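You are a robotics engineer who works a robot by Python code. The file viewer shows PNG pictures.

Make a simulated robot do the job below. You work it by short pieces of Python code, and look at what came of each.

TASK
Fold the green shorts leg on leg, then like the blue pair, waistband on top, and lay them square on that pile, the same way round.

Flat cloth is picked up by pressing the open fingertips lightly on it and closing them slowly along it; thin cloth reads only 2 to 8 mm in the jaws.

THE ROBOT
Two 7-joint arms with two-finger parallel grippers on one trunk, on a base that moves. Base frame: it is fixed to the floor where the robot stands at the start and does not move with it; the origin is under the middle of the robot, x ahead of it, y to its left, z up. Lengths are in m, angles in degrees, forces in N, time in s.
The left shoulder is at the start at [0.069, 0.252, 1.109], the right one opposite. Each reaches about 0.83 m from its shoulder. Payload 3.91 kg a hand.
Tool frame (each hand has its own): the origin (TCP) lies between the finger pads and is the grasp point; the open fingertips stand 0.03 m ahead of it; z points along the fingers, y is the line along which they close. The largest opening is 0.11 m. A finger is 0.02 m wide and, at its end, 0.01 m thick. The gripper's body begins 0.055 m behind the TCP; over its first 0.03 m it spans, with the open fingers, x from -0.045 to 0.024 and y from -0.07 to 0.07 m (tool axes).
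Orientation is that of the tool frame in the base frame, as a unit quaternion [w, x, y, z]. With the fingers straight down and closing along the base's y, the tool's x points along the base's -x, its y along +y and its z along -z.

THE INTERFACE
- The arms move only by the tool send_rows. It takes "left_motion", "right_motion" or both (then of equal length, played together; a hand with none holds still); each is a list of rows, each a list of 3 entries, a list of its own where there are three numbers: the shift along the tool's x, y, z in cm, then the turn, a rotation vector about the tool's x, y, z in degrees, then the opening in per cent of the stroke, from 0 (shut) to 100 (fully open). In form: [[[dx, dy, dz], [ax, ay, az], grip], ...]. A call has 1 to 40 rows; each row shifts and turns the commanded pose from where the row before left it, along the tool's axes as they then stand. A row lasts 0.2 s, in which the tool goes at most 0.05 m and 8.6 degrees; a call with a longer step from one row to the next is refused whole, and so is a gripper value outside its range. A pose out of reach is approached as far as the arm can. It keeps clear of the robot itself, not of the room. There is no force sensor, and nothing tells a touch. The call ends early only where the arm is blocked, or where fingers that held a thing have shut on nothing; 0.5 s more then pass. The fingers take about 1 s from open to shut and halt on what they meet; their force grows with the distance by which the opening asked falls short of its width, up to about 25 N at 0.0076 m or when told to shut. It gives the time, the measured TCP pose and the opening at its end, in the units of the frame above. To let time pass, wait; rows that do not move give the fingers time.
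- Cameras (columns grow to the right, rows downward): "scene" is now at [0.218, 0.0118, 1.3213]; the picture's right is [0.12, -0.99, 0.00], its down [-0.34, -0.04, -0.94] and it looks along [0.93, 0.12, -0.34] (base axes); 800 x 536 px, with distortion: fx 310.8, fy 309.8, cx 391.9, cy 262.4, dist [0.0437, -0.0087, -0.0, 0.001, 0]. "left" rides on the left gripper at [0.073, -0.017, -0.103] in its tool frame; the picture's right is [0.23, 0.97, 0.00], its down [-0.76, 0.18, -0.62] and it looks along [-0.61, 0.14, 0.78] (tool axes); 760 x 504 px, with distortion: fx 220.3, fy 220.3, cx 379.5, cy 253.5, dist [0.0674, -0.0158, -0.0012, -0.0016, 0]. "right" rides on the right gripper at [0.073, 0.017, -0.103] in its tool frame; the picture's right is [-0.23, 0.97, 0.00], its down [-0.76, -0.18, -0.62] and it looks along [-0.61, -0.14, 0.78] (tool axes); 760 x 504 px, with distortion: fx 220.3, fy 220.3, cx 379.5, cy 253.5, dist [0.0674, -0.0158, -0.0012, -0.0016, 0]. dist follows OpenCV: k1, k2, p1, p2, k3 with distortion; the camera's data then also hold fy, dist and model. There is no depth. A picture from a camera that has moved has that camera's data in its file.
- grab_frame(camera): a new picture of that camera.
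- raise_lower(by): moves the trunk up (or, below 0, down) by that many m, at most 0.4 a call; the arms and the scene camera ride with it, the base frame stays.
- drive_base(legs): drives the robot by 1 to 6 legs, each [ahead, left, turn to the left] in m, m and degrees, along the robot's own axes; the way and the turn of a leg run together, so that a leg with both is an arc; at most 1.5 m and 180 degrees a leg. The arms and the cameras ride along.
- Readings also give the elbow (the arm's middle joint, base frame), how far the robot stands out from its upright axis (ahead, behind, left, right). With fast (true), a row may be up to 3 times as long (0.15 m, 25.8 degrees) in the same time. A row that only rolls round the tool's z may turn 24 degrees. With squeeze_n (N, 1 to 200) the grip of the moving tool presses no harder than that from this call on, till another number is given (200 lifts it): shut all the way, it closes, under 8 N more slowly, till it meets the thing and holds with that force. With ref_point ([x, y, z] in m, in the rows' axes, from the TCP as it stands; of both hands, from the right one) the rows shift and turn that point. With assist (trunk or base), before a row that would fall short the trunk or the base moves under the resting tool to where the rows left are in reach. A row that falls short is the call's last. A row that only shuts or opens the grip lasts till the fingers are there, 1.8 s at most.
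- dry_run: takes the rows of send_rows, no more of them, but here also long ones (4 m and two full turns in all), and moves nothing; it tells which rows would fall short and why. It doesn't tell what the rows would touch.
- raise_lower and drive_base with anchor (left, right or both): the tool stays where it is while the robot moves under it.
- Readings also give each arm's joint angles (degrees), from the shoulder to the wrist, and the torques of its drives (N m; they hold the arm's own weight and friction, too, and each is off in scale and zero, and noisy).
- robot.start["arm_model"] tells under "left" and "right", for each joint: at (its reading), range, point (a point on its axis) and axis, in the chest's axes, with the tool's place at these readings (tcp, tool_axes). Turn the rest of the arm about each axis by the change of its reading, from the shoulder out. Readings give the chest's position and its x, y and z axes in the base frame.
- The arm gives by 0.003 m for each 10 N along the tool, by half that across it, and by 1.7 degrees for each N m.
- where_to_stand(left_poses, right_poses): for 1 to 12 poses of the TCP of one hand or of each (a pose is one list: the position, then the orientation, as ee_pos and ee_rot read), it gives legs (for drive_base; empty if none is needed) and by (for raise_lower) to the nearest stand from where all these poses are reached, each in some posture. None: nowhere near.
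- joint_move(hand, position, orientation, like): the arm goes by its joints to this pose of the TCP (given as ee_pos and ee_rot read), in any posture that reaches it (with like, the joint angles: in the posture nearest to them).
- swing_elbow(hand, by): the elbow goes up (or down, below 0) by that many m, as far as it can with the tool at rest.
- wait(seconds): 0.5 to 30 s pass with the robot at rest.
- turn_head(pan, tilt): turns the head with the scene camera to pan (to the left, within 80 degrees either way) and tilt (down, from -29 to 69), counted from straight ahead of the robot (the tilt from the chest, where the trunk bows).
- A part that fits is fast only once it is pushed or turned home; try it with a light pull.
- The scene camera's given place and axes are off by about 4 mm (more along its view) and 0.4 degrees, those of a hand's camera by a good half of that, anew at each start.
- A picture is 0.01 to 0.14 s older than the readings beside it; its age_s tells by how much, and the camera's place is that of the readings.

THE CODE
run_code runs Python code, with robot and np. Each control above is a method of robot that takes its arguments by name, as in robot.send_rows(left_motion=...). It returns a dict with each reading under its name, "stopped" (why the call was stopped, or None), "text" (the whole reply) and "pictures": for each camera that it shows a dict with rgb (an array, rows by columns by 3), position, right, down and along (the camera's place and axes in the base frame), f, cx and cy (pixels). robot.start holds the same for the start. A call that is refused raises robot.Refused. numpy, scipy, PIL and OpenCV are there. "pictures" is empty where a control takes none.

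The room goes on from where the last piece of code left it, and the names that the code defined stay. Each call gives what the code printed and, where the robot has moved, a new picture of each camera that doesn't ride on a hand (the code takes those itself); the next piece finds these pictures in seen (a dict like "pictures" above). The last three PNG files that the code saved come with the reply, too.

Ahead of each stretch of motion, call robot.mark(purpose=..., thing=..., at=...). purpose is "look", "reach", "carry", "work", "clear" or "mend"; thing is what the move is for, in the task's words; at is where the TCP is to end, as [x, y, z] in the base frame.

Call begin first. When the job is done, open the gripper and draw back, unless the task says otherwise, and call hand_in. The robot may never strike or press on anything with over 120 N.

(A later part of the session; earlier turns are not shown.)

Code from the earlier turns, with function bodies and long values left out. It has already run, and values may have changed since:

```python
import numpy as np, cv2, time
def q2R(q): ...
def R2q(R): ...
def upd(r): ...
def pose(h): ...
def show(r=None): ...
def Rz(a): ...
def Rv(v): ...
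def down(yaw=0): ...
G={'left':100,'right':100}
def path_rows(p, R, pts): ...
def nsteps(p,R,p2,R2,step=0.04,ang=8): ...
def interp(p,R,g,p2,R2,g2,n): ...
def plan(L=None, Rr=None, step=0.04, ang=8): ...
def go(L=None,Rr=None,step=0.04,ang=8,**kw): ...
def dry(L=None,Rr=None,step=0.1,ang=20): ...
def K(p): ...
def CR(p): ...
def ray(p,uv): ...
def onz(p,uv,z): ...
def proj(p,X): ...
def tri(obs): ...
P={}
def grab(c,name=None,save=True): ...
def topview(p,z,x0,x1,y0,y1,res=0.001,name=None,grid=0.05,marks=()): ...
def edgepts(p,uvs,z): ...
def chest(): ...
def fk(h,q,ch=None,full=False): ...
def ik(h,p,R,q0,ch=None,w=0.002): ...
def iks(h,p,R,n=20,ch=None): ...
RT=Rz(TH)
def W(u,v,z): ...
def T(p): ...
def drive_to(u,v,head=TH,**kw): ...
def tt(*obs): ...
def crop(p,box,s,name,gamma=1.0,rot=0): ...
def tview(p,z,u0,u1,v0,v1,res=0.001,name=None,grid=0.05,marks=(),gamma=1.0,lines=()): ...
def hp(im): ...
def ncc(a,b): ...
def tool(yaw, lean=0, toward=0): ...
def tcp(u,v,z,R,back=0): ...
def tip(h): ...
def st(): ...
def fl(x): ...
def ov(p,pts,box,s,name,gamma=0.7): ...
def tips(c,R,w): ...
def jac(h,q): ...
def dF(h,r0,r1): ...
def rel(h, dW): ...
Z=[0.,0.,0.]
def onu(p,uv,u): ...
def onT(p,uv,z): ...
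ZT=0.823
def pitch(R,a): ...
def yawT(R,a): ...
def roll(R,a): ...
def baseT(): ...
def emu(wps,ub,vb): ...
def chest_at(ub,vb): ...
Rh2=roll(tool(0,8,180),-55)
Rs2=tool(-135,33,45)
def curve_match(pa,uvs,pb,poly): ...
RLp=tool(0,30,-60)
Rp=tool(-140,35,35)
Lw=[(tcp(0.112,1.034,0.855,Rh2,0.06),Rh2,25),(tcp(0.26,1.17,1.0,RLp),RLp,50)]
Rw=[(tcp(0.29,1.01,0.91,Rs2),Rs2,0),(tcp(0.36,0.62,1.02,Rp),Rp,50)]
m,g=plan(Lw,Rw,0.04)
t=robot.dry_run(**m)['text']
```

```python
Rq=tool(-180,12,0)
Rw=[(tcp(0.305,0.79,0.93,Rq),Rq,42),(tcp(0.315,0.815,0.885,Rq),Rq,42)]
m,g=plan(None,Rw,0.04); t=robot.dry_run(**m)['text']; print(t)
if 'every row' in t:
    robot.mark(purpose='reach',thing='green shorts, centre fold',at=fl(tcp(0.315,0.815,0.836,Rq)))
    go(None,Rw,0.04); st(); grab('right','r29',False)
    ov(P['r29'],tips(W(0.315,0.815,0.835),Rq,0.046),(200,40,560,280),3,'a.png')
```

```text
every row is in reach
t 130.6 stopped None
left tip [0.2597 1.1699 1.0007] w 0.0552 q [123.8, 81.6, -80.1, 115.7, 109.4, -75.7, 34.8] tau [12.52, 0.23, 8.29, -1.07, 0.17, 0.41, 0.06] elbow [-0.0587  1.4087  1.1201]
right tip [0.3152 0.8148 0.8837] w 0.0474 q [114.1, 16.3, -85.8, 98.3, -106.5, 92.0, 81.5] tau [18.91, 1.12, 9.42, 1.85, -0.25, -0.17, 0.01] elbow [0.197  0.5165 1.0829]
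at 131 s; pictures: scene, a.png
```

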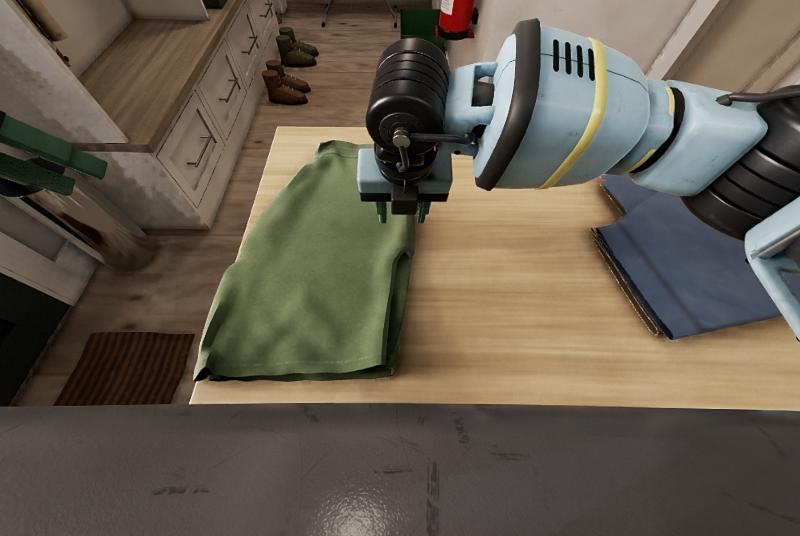

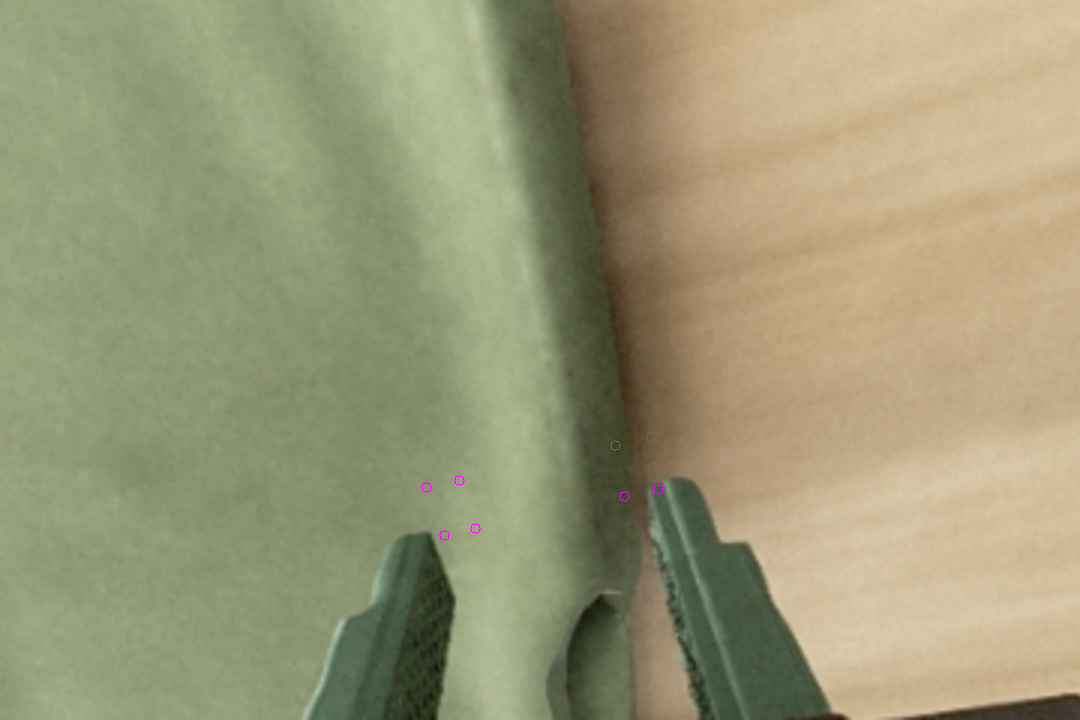

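```python
go(None,[(tcp(0.315,0.810,0.835,Rq),Rq,42)],0.02)
robot.mark(purpose='work',thing='green shorts, align the legs',at=fl(tcp(0.315,0.785,0.837,Rq)))
r=upd(robot.send_rows(right_motion=[[Z,Z,g] for g in (33,24,14,0)])); G['right']=0; st()
grab('scene','s30a',False)
go(None,[(tcp(0.315,0.790,0.837,Rq),Rq,0)],0.007); st()
grab('scene','s30',False); grab('right','r30')
tview(P['s30'],0.84,0.03,0.63,0.7,1.15,0.0007,'top.png',gamma=0.7);
```

```text
t 133.4 stopped None
left tip [0.2597 1.1698 1.0007] w 0.0552 q [123.8, 81.7, -80.1, 115.7, 109.4, -75.7, 34.8] tau [12.57, -0.44, 8.15, -0.97, 0.14, 0.41, 0.1] elbow [-0.0587  1.4087  1.1201]
right tip [0.315  0.8102 0.835 ] w 0.0024 q [109.7, 17.0, -88.6, 97.6, -110.7, 88.2, 81.1] tau [19.38, 0.67, 9.32, 2.08, -0.14, -0.01, -0.04] elbow [0.1928 0.5117 1.0559]
t 134.7 stopped None
left tip [0.2596 1.1701 1.0006] w 0.0552 q [123.8, 81.7, -80.1, 115.7, 109.4, -75.7, 34.8] tau [12.88, -0.07, 8.31, -0.79, 0.15, 0.35, 0.12] elbow [-0.0587  1.4087  1.1201]
right tip [0.3148 0.79   0.8369] w 0.0024 q [109.7, 20.6, -88.4, 100.8, -111.1, 88.0, 80.7] tau [19.69, 1.2, 9.27, 2.19, -0.1, 0.19, -0.07] elbow [0.1881 0.4917 1.057 ]
at 135 s; pictures: scene, r30.png, top.png
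```

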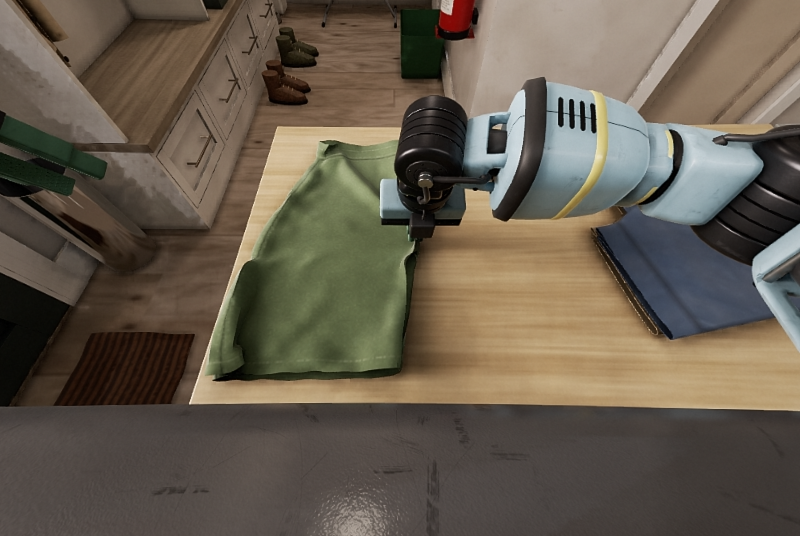

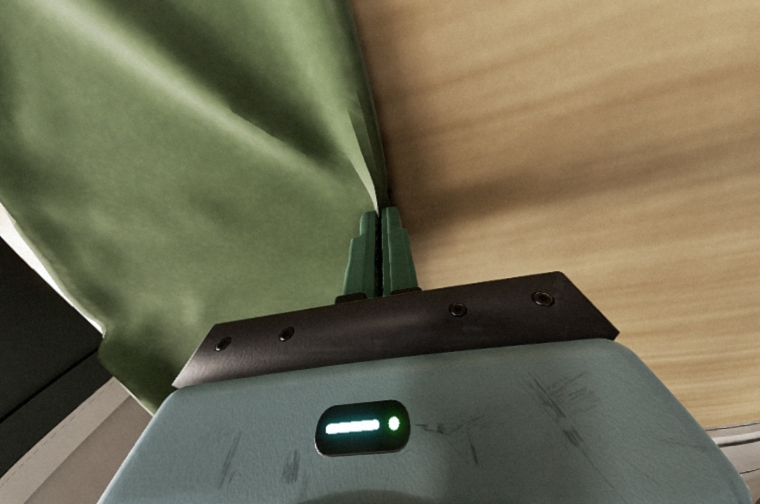

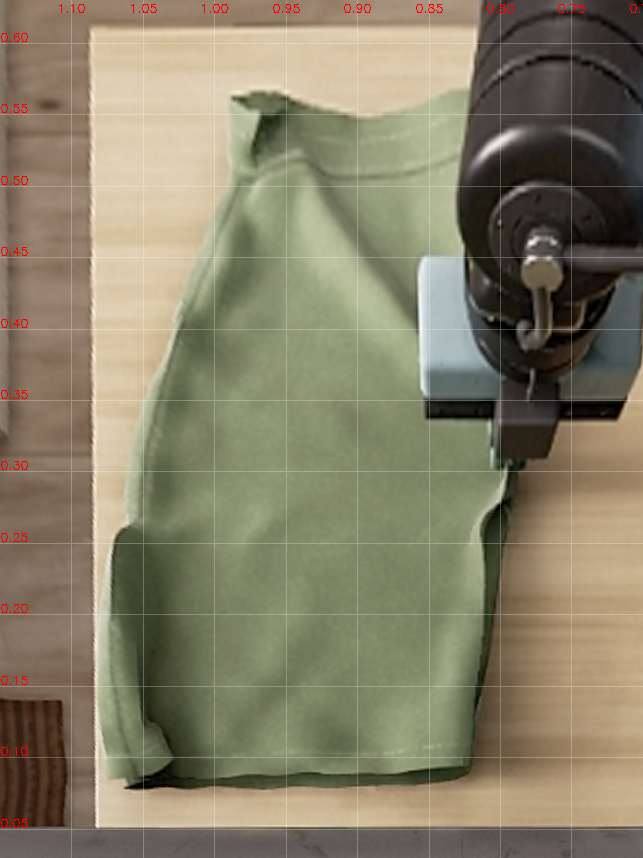

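```python
robot.mark(purpose='clear',thing='green shorts',at=fl(tcp(0.33,0.78,0.90,Rq)))
go(None,[(tcp(0.315,0.790,0.837,Rq),Rq,25)])
RR=tool(-138,35,42); RL=tool(-42,35,-42)
robot.mark(purpose='reach',thing='green shorts waistband',at=fl(tcp(0.53,0.82,ZT,RR)))
Rw=[(tcp(0.32,0.785,0.89,Rq),Rq,35),(tcp(0.532,0.818,ZT,RR,0.13),RR,53)]
Lw=[(tcp(0.30,1.15,0.99,RLp),RLp,53),(tcp(0.532,0.965,ZT,RL,0.13),RL,53)]
m,g=plan(Lw,Rw,0.04); t=robot.dry_run(**m)['text']; print(t)
if 'every row' in t:
    go(Lw,Rw,0.04); st(); grab('scene','s31',False);grab('left','l31');grab('right','r31')
    tview(P['s31'],0.84,0.03,0.63,0.7,1.15,0.0007,'top.png',gamma=0.7);
```

```text
every row is in reach
t 137.6 stopped None
left tip [0.4758 1.014  0.9301] w 0.0582 q [113.9, 41.1, -81.9, 83.9, 85.5, -59.4, -0.1] tau [25.37, 2.01, 9.1, 1.27, -0.11, 0.52, 0.15] elbow [0.1346 1.2809 1.0902]
right tip [0.4771 0.7684 0.9293] w 0.0579 q [112.1, 27.1, -79.0, 81.0, -104.1, 62.2, 12.7] tau [21.39, 2.06, 9.11, 2.35, -0.09, -0.68, -0.03] elbow [0.1781 0.4549 1.077 ]
at 138 s; pictures: scene, l31.png, r31.png, top.png
```

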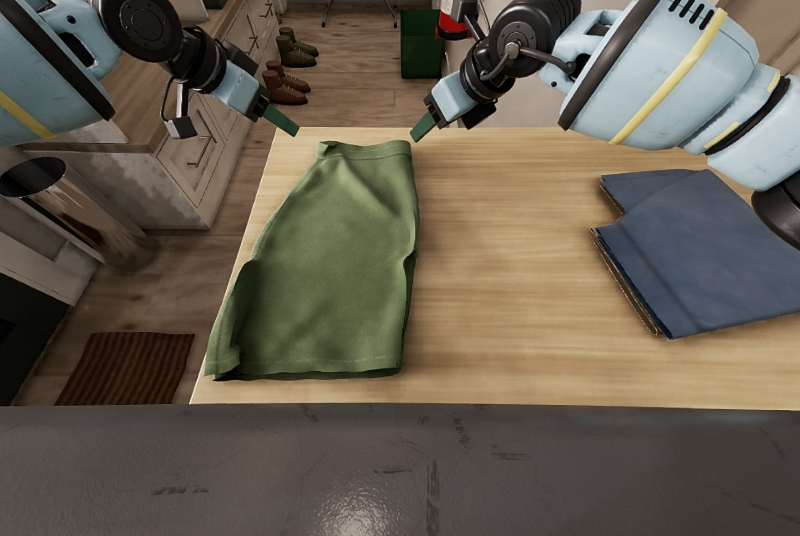

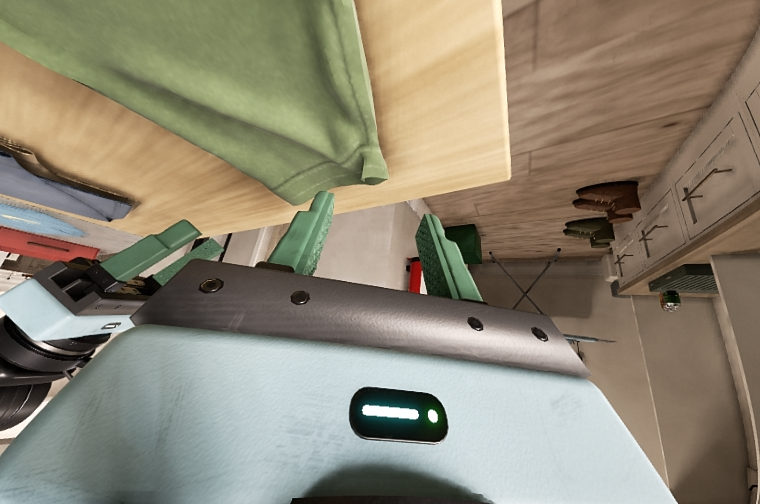

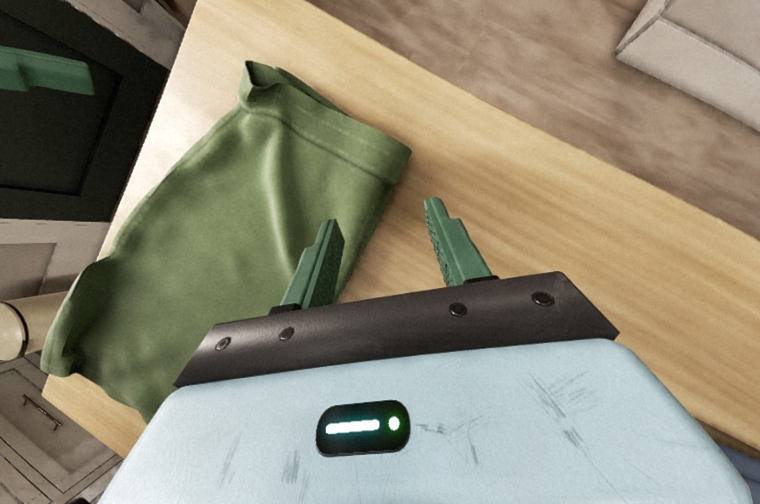

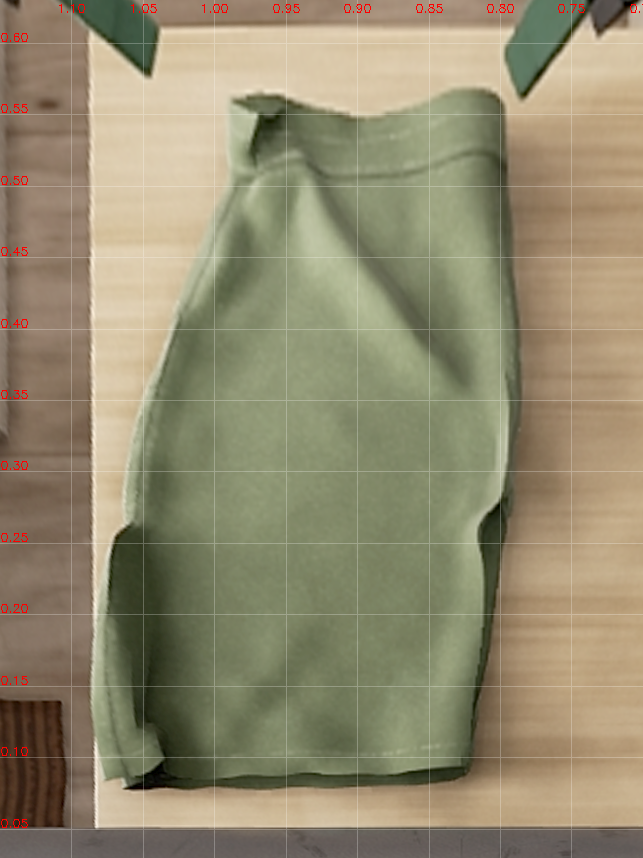

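```python
print('L corner',tt(('l31',(388,179)),('r31',(246,62))),tt(('s31',(321,142)),('r31',(246,62))),tt(('s31',(321,142)),('l31',(388,179))))
print('L low',tt(('l31',(379,146)),('r31',(239,104))))
print('R corner',tt(('l31',(296,205)),('r31',(411,151))),tt(('s31',(410,142)),('r31',(411,151))))
print('R low',tt(('l31',(273,190)),('r31',(398,183))))
gL=(0.528,0.963); gR=(0.535,0.815)
ov(P['l31'],tips(W(*gL,ZT+0.003),RL,0.062)+tips(W(*gR,ZT+0.003),RR,0.058),(250,100,430,230),6,'a.png',1.0)
ov(P['r31'],tips(W(*gL,ZT+0.003),RL,0.062)+tips(W(*gR,ZT+0.003),RR,0.058),(210,40,450,220),4.5,'b.png')
```

```text
L corner (array([0.5389, 0.9775, 0.8487]), array([0.0033, 0.0033])) (array([0.5418, 0.9797, 0.8514]), array([0.0014, 0.0014])) (array([0.534 , 0.9793, 0.854 ]), array([0.0038, 0.0038]))
L low (array([0.5035, 0.9835, 0.8347]), array([0.0005, 0.0005]))
R corner (array([0.5557, 0.7906, 0.8334]), array([0.0012, 0.0012])) (array([0.553 , 0.7928, 0.8435]), array([0.0048, 0.0048]))
R low (array([0.5199, 0.7853, 0.829 ]), array([0.001, 0.001]))
at 138 s; pictures: a.png, b.png
```

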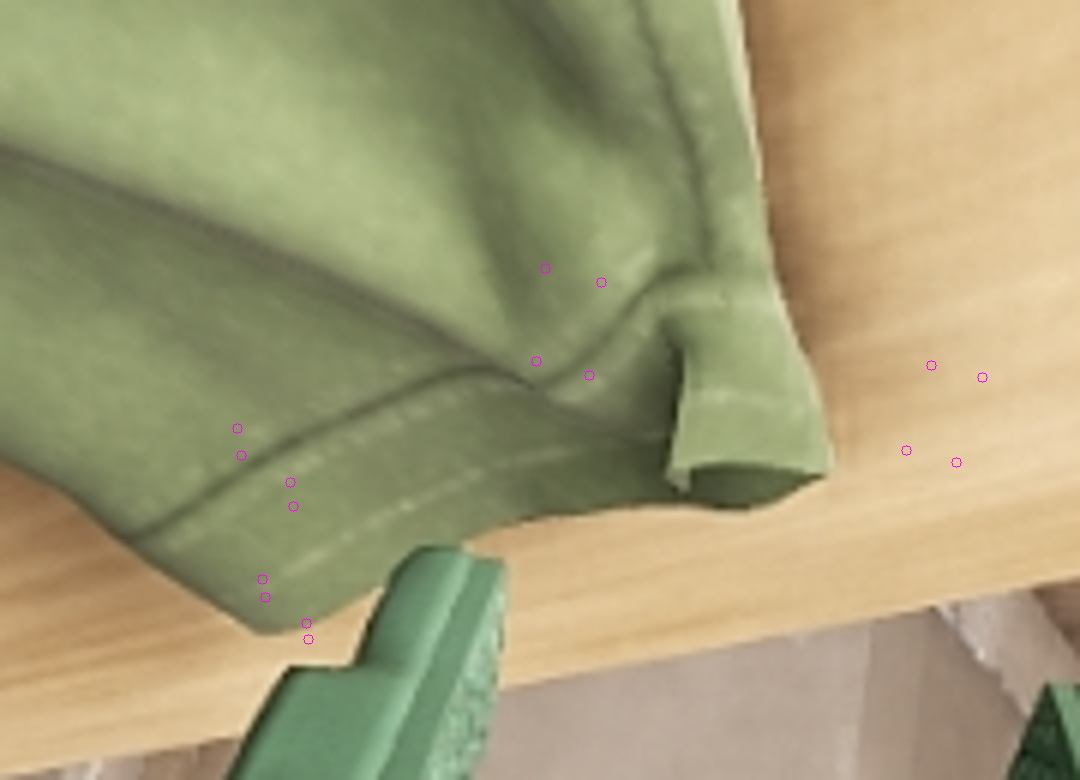

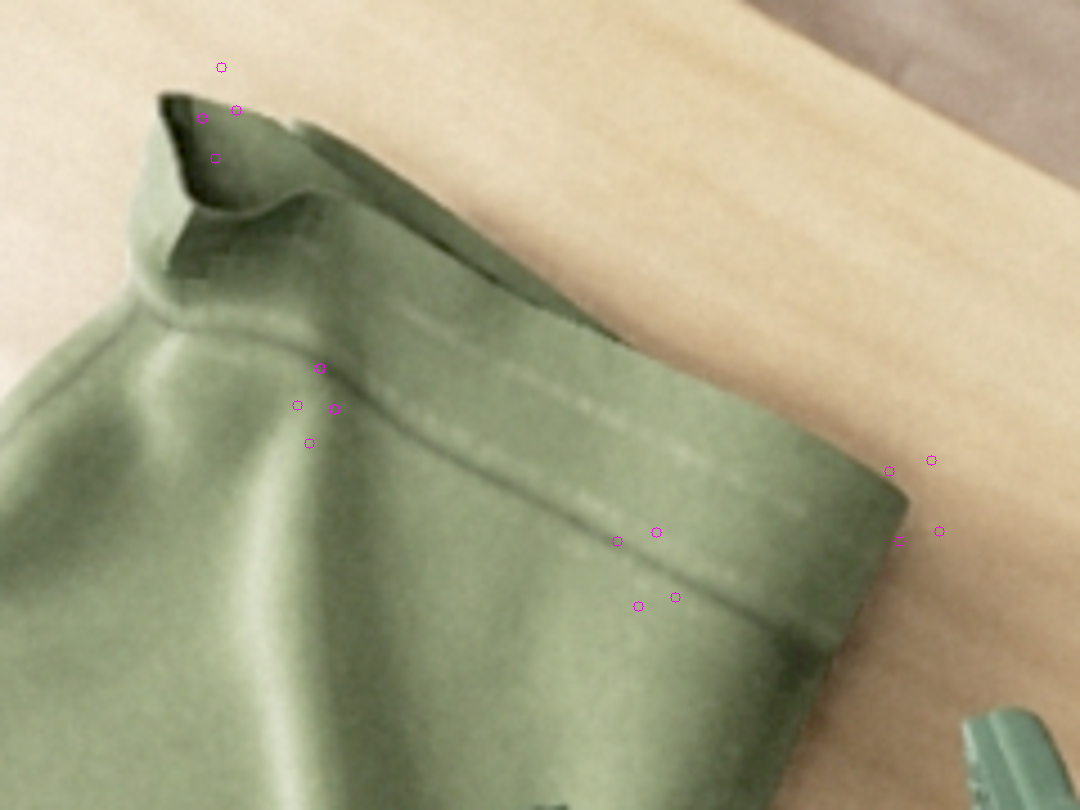

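```python
def Lt(a,ln=38): return tool(-a,ln,-a)
def Rt(a,ln=38): return tool(-180+a,ln,a)
RL=Lt(38); RR=Rt(38)
gL=(0.521,0.958); gR=(0.536,0.808)
arc=[(0.495,0.90,45),(0.43,0.985,62),(0.32,1.03,88),(0.21,1.005,112),(0.125,0.94,128),(0.075,0.868,138)]
Lw=[(tcp(*gL,ZT,RL,0.05),RL,66),(tcp(*gL,0.828,RL),RL,66),(tcp(0.509,0.943,0.828,RL),RL,0)]+[(tcp(u-0.005*np.cos(np.radians(a))/0.7,0.943,z,Lt(a)),Lt(a),0) for u,z,a in arc]
Rw=[(tcp(*gR,ZT,RR,0.05),RR,56),(tcp(*gR,0.833,RR),RR,56),(tcp(0.529,0.818,0.833,RR),RR,0)]+[(tcp(u+0.012*np.cos(np.radians(a))/0.7,0.818,z+0.005,Rt(a)),Rt(a),0) for u,z,a in arc]
m,g=plan(Lw,Rw,0.04); print(len(m['left_motion']),robot.dry_run(**m)['text'])
```

```text
24 every row is in reach
at 138 s; pictures: scene
```

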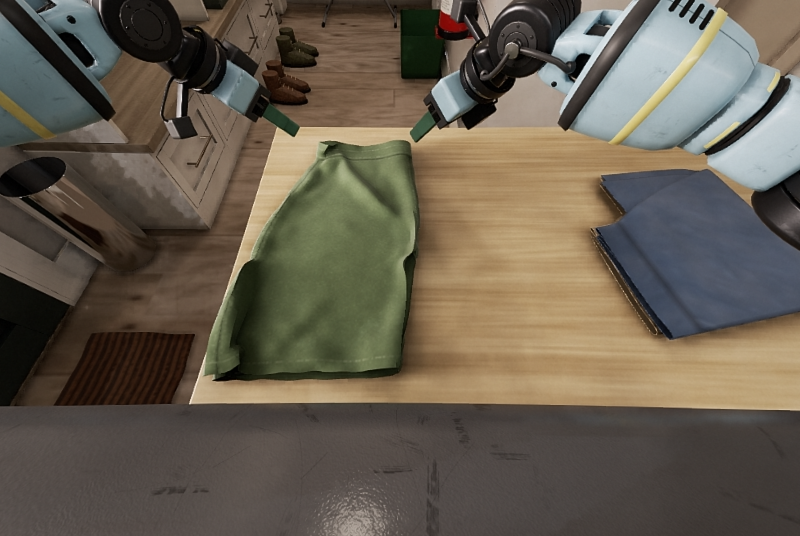

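```python
def Lt(a,ln=34): return tool(-a,ln,-a)
RL=Lt(38)
Lw=[(tcp(0.515,0.962,0.875,RL),RL,66),(tcp(*gL,0.842,RL),RL,66)]
Rw=[(tcp(0.53,0.804,0.875,RR),RR,56),(tcp(*gR,0.846,RR),RR,56)]
m,g=plan(Lw+[(tcp(0.509,0.943,0.828,RL),RL,0)],Rw+[(tcp(0.529,0.818,0.833,RR),RR,0)],0.03); t=robot.dry_run(**m)['text']; print(t)
if 'every row' in t:
    r0=go(Lw,Rw,0.03)
    r1=go([(tcp(*gL,0.827,RL),RL,66)],[(tcp(*gR,0.833,RR),RR,56)],step=0.008); st()
    for h in('left','right'): print(h,dF(h,r0,r1))
    grab('left','l32');grab('right','r32')
```

```text
every row is in reach
t 139.9 stopped None
left tip [0.5208 0.9578 0.8278] w 0.0723 q [106.4, 26.3, -85.5, 66.5, 78.4, -50.6, 2.7] tau [26.7, 1.19, 8.13, 1.44, -0.02, 0.41, 0.0] elbow [0.1703 1.2057 1.0449]
right tip [0.5364 0.8072 0.8356] w 0.0609 q [104.4, 13.9, -81.1, 58.7, -110.0, 49.1, 8.6] tau [20.25, 0.48, 7.13, 2.42, 0.12, -0.4, -0.15] elbow [0.1897 0.5292 1.0311]
left [ 0.5455 -0.3189  0.7933]
right [-4.5333 -2.8253  6.0508]
at 140 s; pictures: scene, l32.png, r32.png
```

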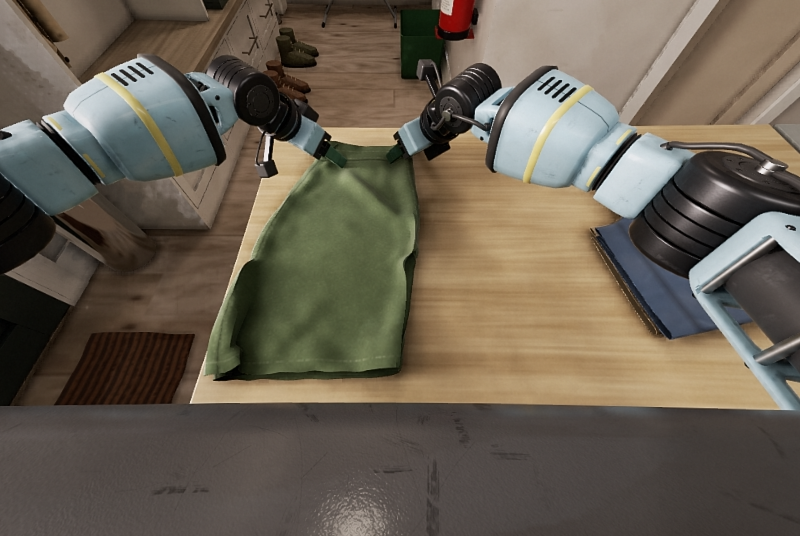

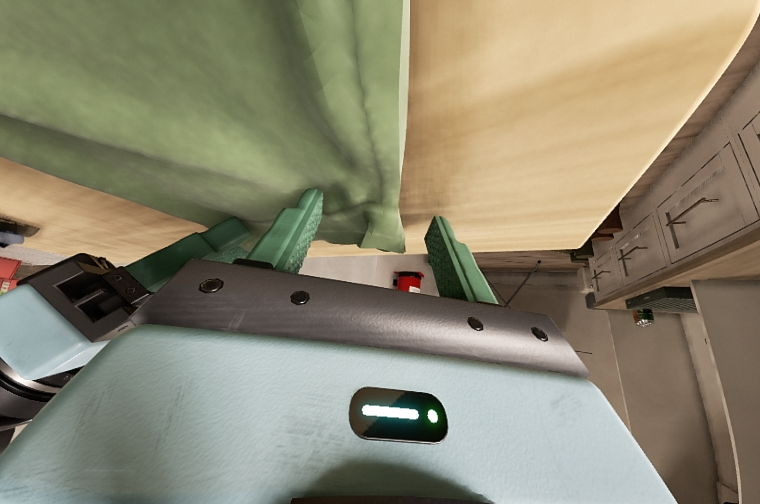

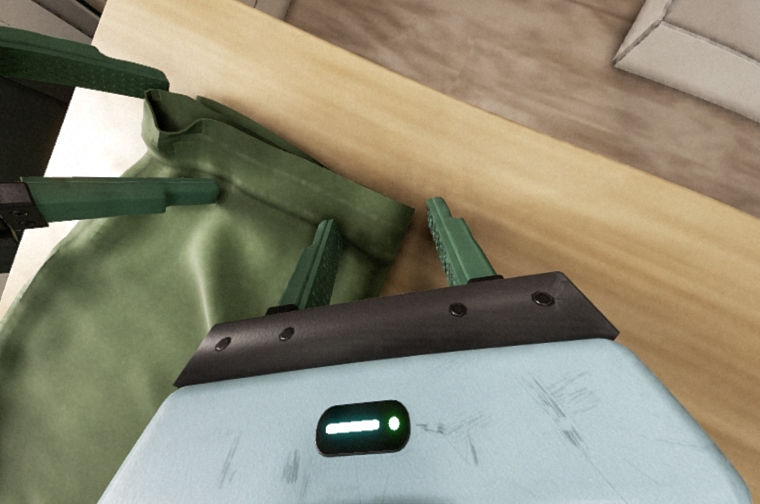

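```python
gl=[56,46,37,28,20,12,0]; gr=[48,40,33,26,19,12,0]
L=[[rel('left',[0,0,-0.003]),Z,66]]+[[rel('left',[-0.012/7,-0.015/7,0]),Z,g] for g in gl]+[[Z,Z,0]]
Rr=[[Z,Z,56]]+[[rel('right',[-0.007/7,0.009/7,0]),Z,g] for g in gr]+[[Z,Z,0]]
r2=upd(robot.send_rows(left_motion=L,right_motion=Rr)); G.update(left=0,right=0); st()
for h in('left','right'): print(h,dF(h,r0,r2))
grab('left','l33');grab('right','r33')
```

```text
t 142.0 stopped None
left tip [0.5097 0.942  0.8272] w 0.0069 q [107.2, 26.6, -87.5, 70.0, 77.1, -49.5, 7.3] tau [23.63, 2.11, 5.78, 0.34, -0.23, -0.17, 0.08] elbow [0.1704 1.2064 1.0459]
right tip [0.5288 0.819  0.8358] w 0.0066 q [105.3, 13.8, -83.3, 60.9, -110.8, 48.5, 12.4] tau [20.34, 3.23, 6.49, 1.53, -0.36, 0.05, -0.09] elbow [0.1909 0.53   1.034 ]
left [-1.1974 -1.2127  6.5773]
right [-2.8626  1.5549  5.444 ]
at 142 s; pictures: scene, l33.png, r33.png
```

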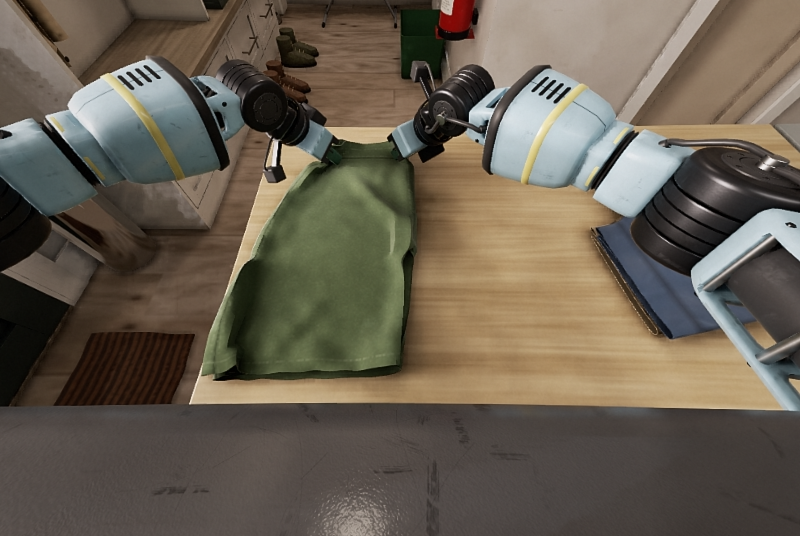

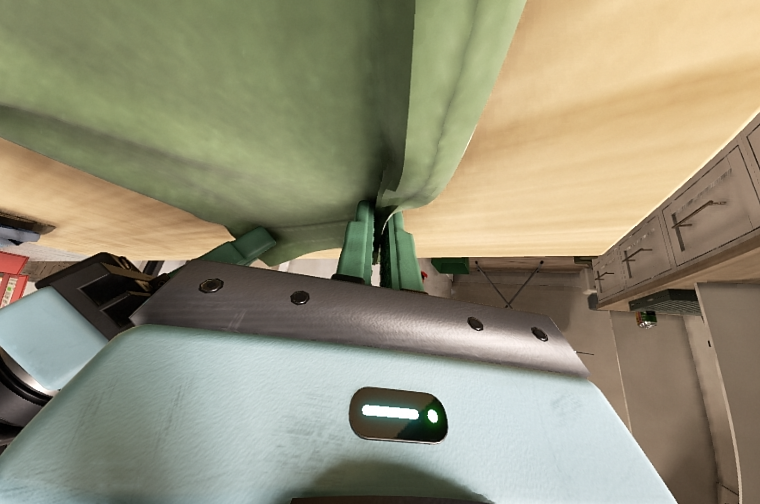

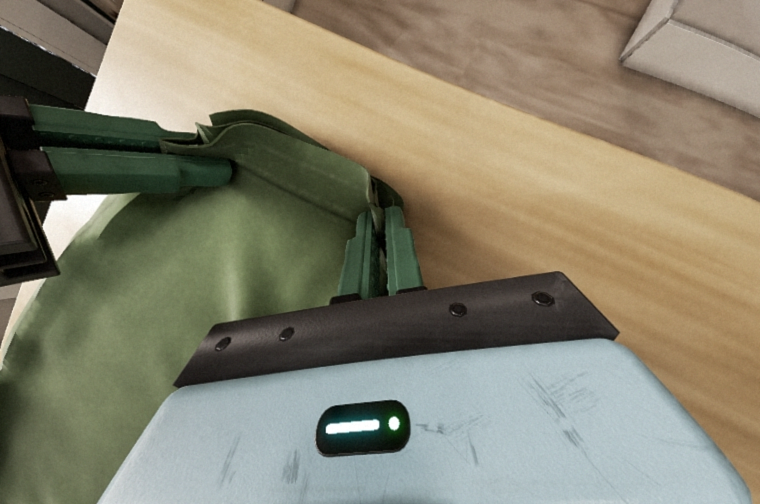

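```python
def arcw(items):
    Lw=[(tcp(u-0.005*np.cos(np.radians(a))/0.7,0.942,z,Lt(a)),Lt(a),0) for u,z,a in items]
    Rw=[(tcp(u+0.012*np.cos(np.radians(a))/0.7,0.819,z+0.008,Rt(a)),Rt(a),0) for u,z,a in items]
    return Lw,Rw
robot.mark(purpose='work',thing='green shorts, cross fold',at=fl(tcp(0.075,0.818,0.87,Rt(138))))
Lw,Rw=arcw([(0.495,0.895,45),(0.465,0.945,53)])
m,g=plan(Lw,Rw,0.025); t=robot.dry_run(**m)['text']; print(t)
if 'every row' in t:
    go(Lw,Rw,0.025); st(); grab('left','l34');grab('right','r34')
```

```text
every row is in reach
t 143.7 stopped None
left tip [0.4609 0.9409 0.9415] w 0.0063 q [116.2, 33.5, -82.4, 81.8, 90.0, -62.3, -6.2] tau [26.09, 3.92, 9.17, -0.16, -0.27, 0.21, -0.01] elbow [0.1596 1.2431 1.0971]
right tip [0.477  0.8183 0.9496] w 0.0063 q [113.2, 21.7, -77.3, 75.6, -97.8, 60.8, 0.0] tau [22.22, 2.58, 9.23, 0.85, -0.24, -0.27, -0.2] elbow [0.1893 0.4842 1.0811]
at 144 s; pictures: scene, l34.png, r34.png
```

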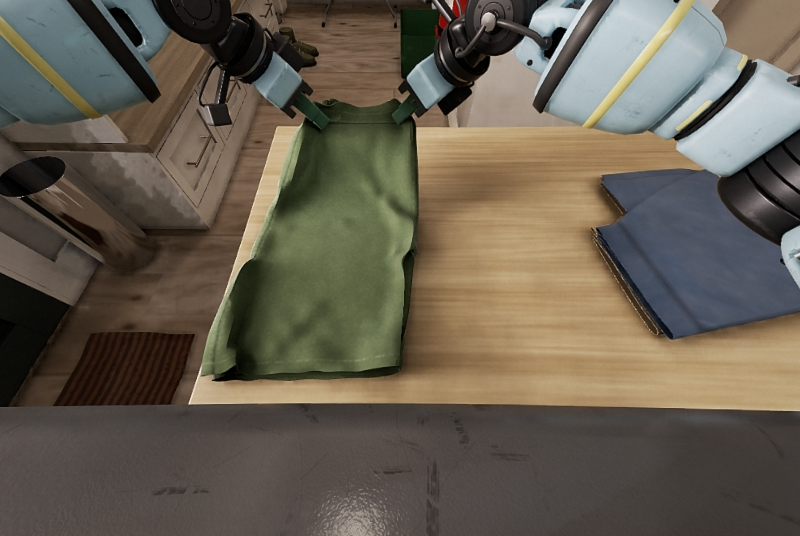

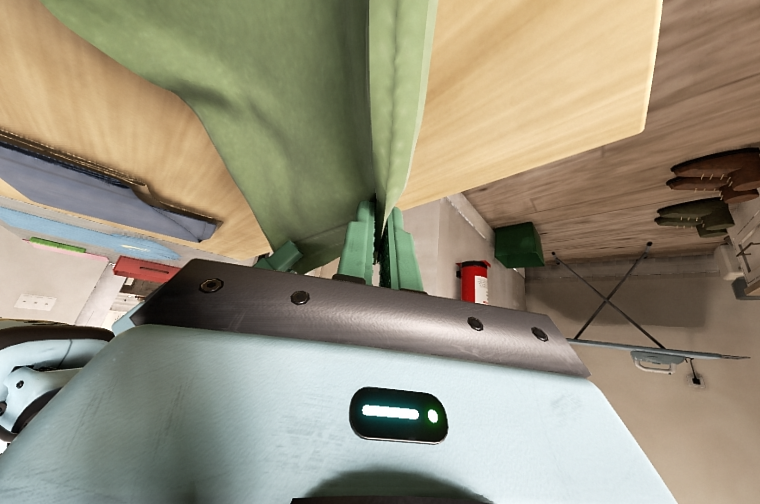

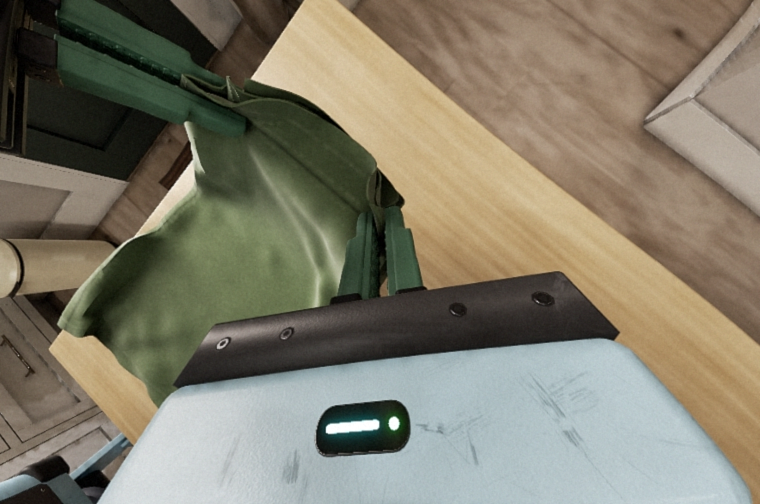

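```python
Lw,Rw=arcw([(0.41,0.995,66),(0.32,1.025,88),(0.215,1.0,112),(0.135,0.94,128)])
m,g=plan(Lw,Rw,0.025); t=robot.dry_run(**m)['text']; print(t)
if 'every row' in t:
    go(Lw,Rw,0.025); st(); grab('left','l35');grab('right','r35')
```

```text
every row is in reach
t 147.6 stopped None
left tip [0.1393 0.9417 0.9401] w 0.0051 q [107.8, 50.0, -74.3, 124.9, 115.2, -79.6, -54.7] tau [17.75, 2.97, 7.11, 0.46, 0.15, -0.34, -0.03] elbow [0.098  1.3205 1.071 ]
right tip [0.1234 0.82   0.9491] w 0.0063 q [103.1, 33.6, -69.9, 122.3, -70.9, 77.2, -40.9] tau [15.53, 2.68, 8.74, 2.31, 0.76, 0.2, -0.11] elbow [0.1541 0.4197 1.0389]
at 148 s; pictures: scene, l35.png, r35.png
```

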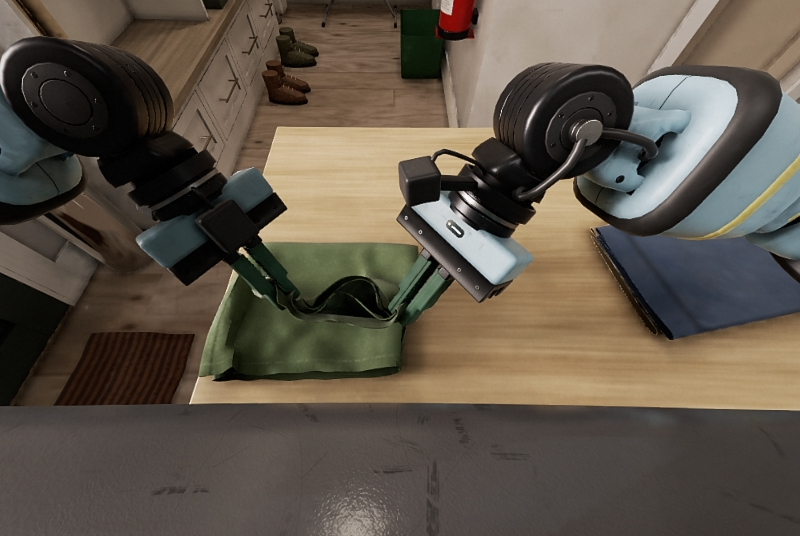

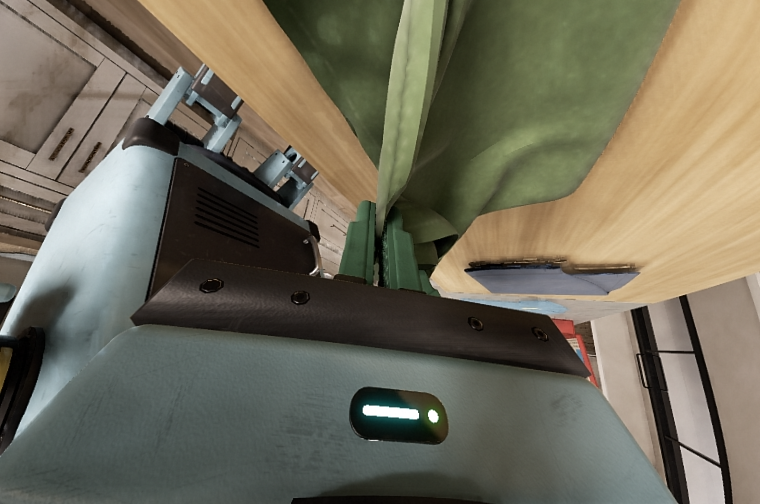

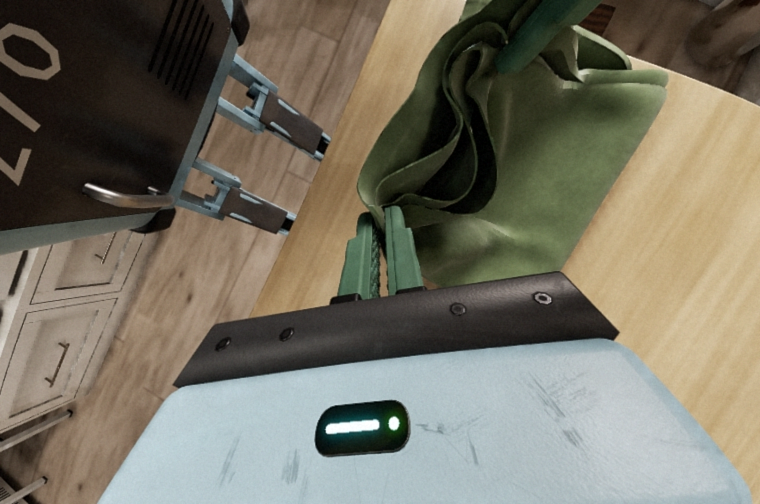

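```python
Lw=[(tcp(0.112,0.947,0.90,Lt(136)),Lt(136),0),(tcp(0.092,0.95,0.858,Lt(142)),Lt(142),0)]
Rw=[(tcp(0.098,0.819,0.905,Rt(136)),Rt(136),0),(tcp(0.078,0.819,0.862,Rt(142)),Rt(142),0)]
m,g=plan(Lw,Rw,0.02); t=robot.dry_run(**m)['text']; print(t)
if 'every row' in t:
    go(Lw,Rw,0.02); st(); grab('left','l36');grab('right','r36')
```

```text
every row is in reach
t 149.5 stopped None
left tip [0.0917 0.9492 0.8582] w 0.0054 q [97.6, 49.6, -79.6, 128.1, 106.8, -79.3, -67.5] tau [17.0, 4.35, 6.16, 1.36, 0.16, -0.87, -0.08] elbow [0.0892 1.3186 1.028 ]
right tip [0.078  0.8188 0.8622] w 0.0063 q [94.6, 31.4, -78.1, 122.7, -77.4, 77.1, -54.8] tau [14.78, 3.05, 7.04, 3.64, 0.63, 0.94, -0.11] elbow [0.1449 0.432  0.9921]
at 149 s; pictures: scene, l36.png, r36.png
```

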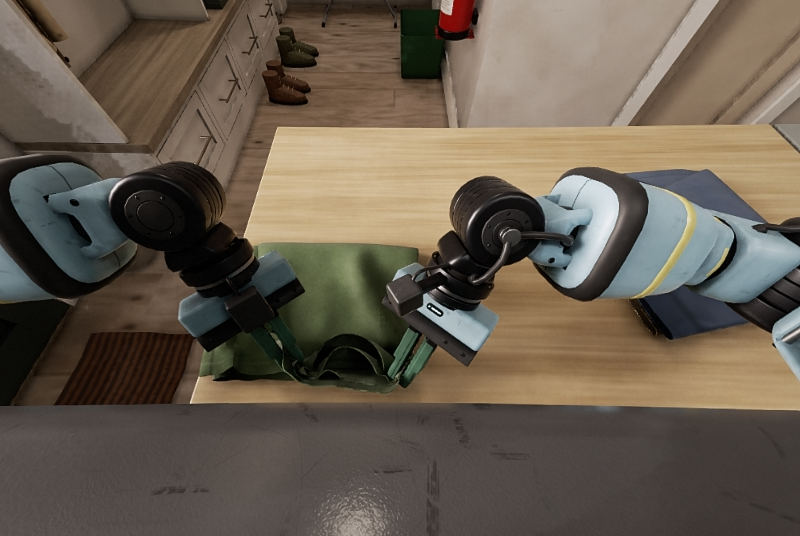

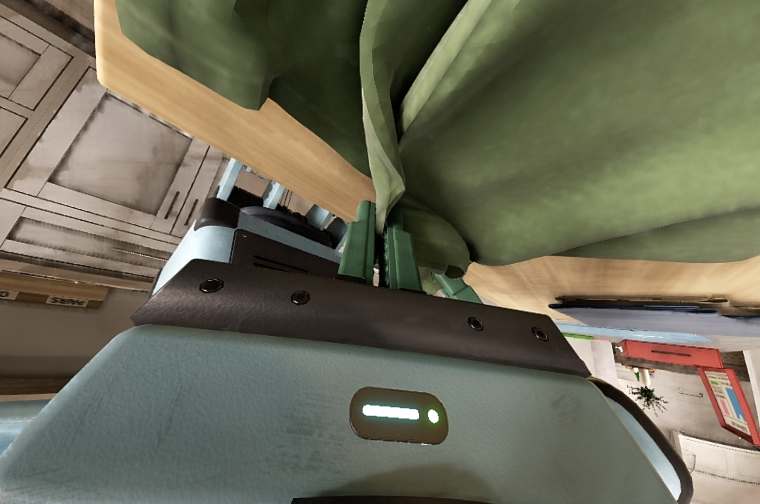

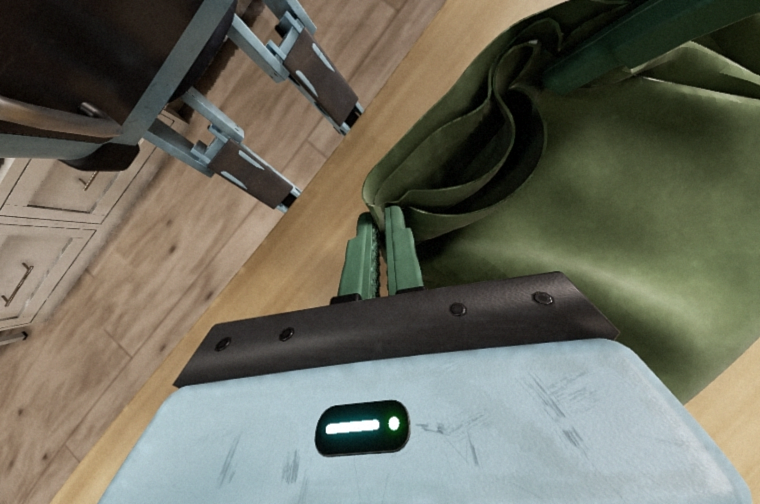

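```python
ok=False
for pa in (45,38,30,22):
    RLr=pitch(Lt(142),pa); RRr=pitch(Rt(142),pa)
    Lw=[(tcp(0.088,0.95,0.855,RLr),RLr,0)]; Rw=[(tcp(0.075,0.819,0.858,RRr),RRr,0)]
    L2=[(tcp(0.088,0.95,0.855,RLr,0.06),RLr,30)]; R2_=[(tcp(0.075,0.819,0.858,RRr,0.06),RRr,30)]
    m,g=plan(Lw+L2,Rw+R2_,0.02); t=robot.dry_run(**m)['text']; print(pa,RT.T@RLr[:,2],t[:150])
    if 'every row' in t: ok=True;break
if ok:
    go(Lw,Rw,0.02); st(); grab('scene','s37');grab('right','r37')
```

```text
45 [ 0.2746 -0.3443 -0.8978] left hand would fall short: row 4, 5, 6, 8 (row 4: joint 4 at its end (1 is at the shoulder); short by 0.005 m and 8.0 degrees; no clear posture reach
38 [ 0.1632 -0.3443 -0.9246] left hand would fall short: row 4, 5, 7 (row 4: joint 4 at its end (1 is at the shoulder); short by 0.006 m and 8.0 degrees; no clear posture reaches 
30 [ 0.0329 -0.3443 -0.9383] left hand would fall short: row 4 (row 4: joint 4 at its end (1 is at the shoulder); short by 0.006 m and 8.0 degrees; the last pose is in reach with 
22 [-0.098  -0.3443 -0.9337] left hand would fall short: row 5 (row 5: joint 4 at its end (1 is at the shoulder); short by 0.02 m and 0.0 degrees; the last pose is in reach with t
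at 149 s; pictures: scene
```

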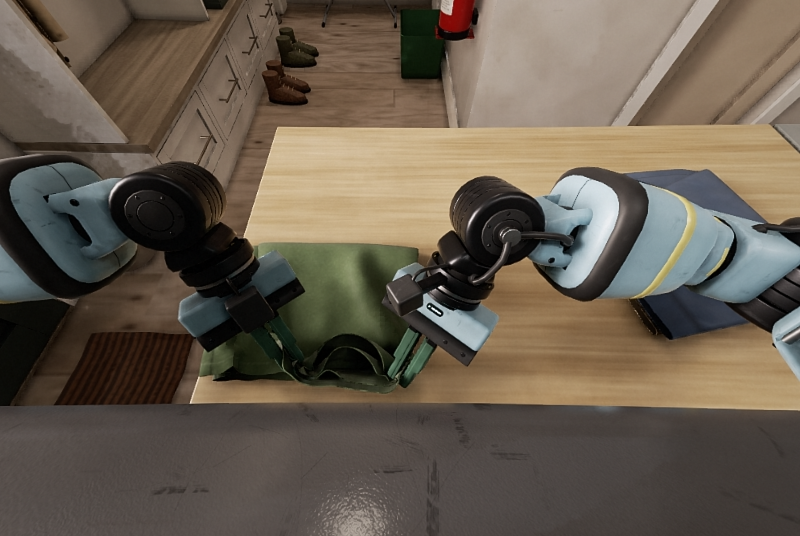

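```python
b,hd=baseT(); drive_to(b[0]-0.12,b[1],head=hd,anchor='both'); st()
ok=False
for pa in (55,48,40,30):
    RLr=pitch(Lt(142),pa); RRr=pitch(Rt(142),pa)
    Lw=[(tcp(0.086,0.95,0.852,RLr),RLr,0)]; Rw=[(tcp(0.074,0.819,0.856,RRr),RRr,0)]
    L2=[(tcp(0.086,0.95,0.852,RLr,0.06),RLr,30)]; R2_=[(tcp(0.074,0.819,0.856,RRr,0.06),RRr,30)]
    m,g=plan(Lw+L2,Rw+R2_,0.02); t=robot.dry_run(**m)['text']; print(pa,RT.T@RLr[:,2],t[:150])
    if 'every row' in t: ok=True;break
if ok:
    go(Lw,Rw,0.02); st(); grab('left','l37');grab('right','r37')
```

```text
t: 152.5
left_ee_pos: [0.4312, 0.4772, 0.8826]
left_ee_rot: [0.128, 0.861, 0.415, -0.264]
left_gripper_width: 0.0054
left_joint angles: [102.0, 40.1, -79.4, 101.5, 111.1, -87.3, -82.5]
left_joint torques: [21.59, 4.59, 7.81, 1.01, -0.02, -0.65, -0.03]
left_elbow: [0.2632, 0.7622, 1.036]
right_ee_pos: [0.4543, 0.326, 0.8854]
right_ee_rot: [-0.321, 0.201, 0.923, 0.068]
right_gripper_width: 0.0063
right_joint angles: [98.4, 25.8, -75.8, 97.0, -71.2, 85.7, -72.9]
right_joint torques: [18.47, 2.66, 8.13, 3.23, 0.47, 0.83, -0.05]
right_elbow: [0.4888, -0.021, 1.0068]
trunk travel left (down, up): [-0.375, 0.14]
robot x, y, heading: [0.0482, 0.2508, 13.8]
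stands out: [0.58, 0.3, 0.52, 0.44]
chest position: [0.0971, 0.2642, 1.1199]
chest axes: [[0.8491, 0.2093, -0.4851], [-0.2393, 0.9709, 0.0], [0.471, 0.1161, 0.8745]]
head pan, tilt: [0.0, 58.0]
t 152.5 stopped None
left tip [0.0918 0.9488 0.8578] w 0.0054 q [102.0, 40.1, -79.4, 101.5, 111.1, -87.3, -82.5] tau [21.59, 4.59, 7.81, 1.01, -0.02, -0.65, -0.03] elbow [0.0082 1.2755 1.036 ]
right tip [0.0775 0.8182 0.8619] w 0.0063 q [98.4, 25.8, -75.8, 97.0, -71.2, 85.7, -72.9] tau [18.47, 2.66, 8.13, 3.23, 0.47, 0.83, -0.05] elbow [0.0447 0.4613 1.0068]
55 [ 0.4264 -0.3443 -0.8365] left hand would fall short: row 8, 9, 10 (row 8: joint 4 at its end (1 is at the shoulder); short by 0.011 m and 0.0 degrees; the last pose is in reac
48 [ 0.3212 -0.3443 -0.8822] left hand would fall short: row 10 (row 10: joint 4 at its end (1 is at the shoulder); short by 0.007 m and 0.0 degrees; the last pose is in reach wit
40 [ 0.1953 -0.3443 -0.9183] every row is in reach
t 154.2 stopped None
left tip [0.0847 0.9486 0.8522] w 0.0054 q [101.7, 51.2, -82.4, 133.7, 70.0, -71.1, -66.9] tau [16.26, 3.93, 7.03, 0.76, -0.5, -0.37, -0.01] elbow [-0.0328  1.3241  1.0441]
right tip [0.0726 0.8202 0.856 ] w 0.0045 q [101.4, 31.8, -82.1, 127.4, -112.4, 75.8, -55.7] tau [15.67, 3.02, 7.99, 2.86, 0.08, 0.45, -0.09] elbow [0.0352 0.4298 1.0229]
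at 154 s; pictures: scene, l37.png, r37.png
```

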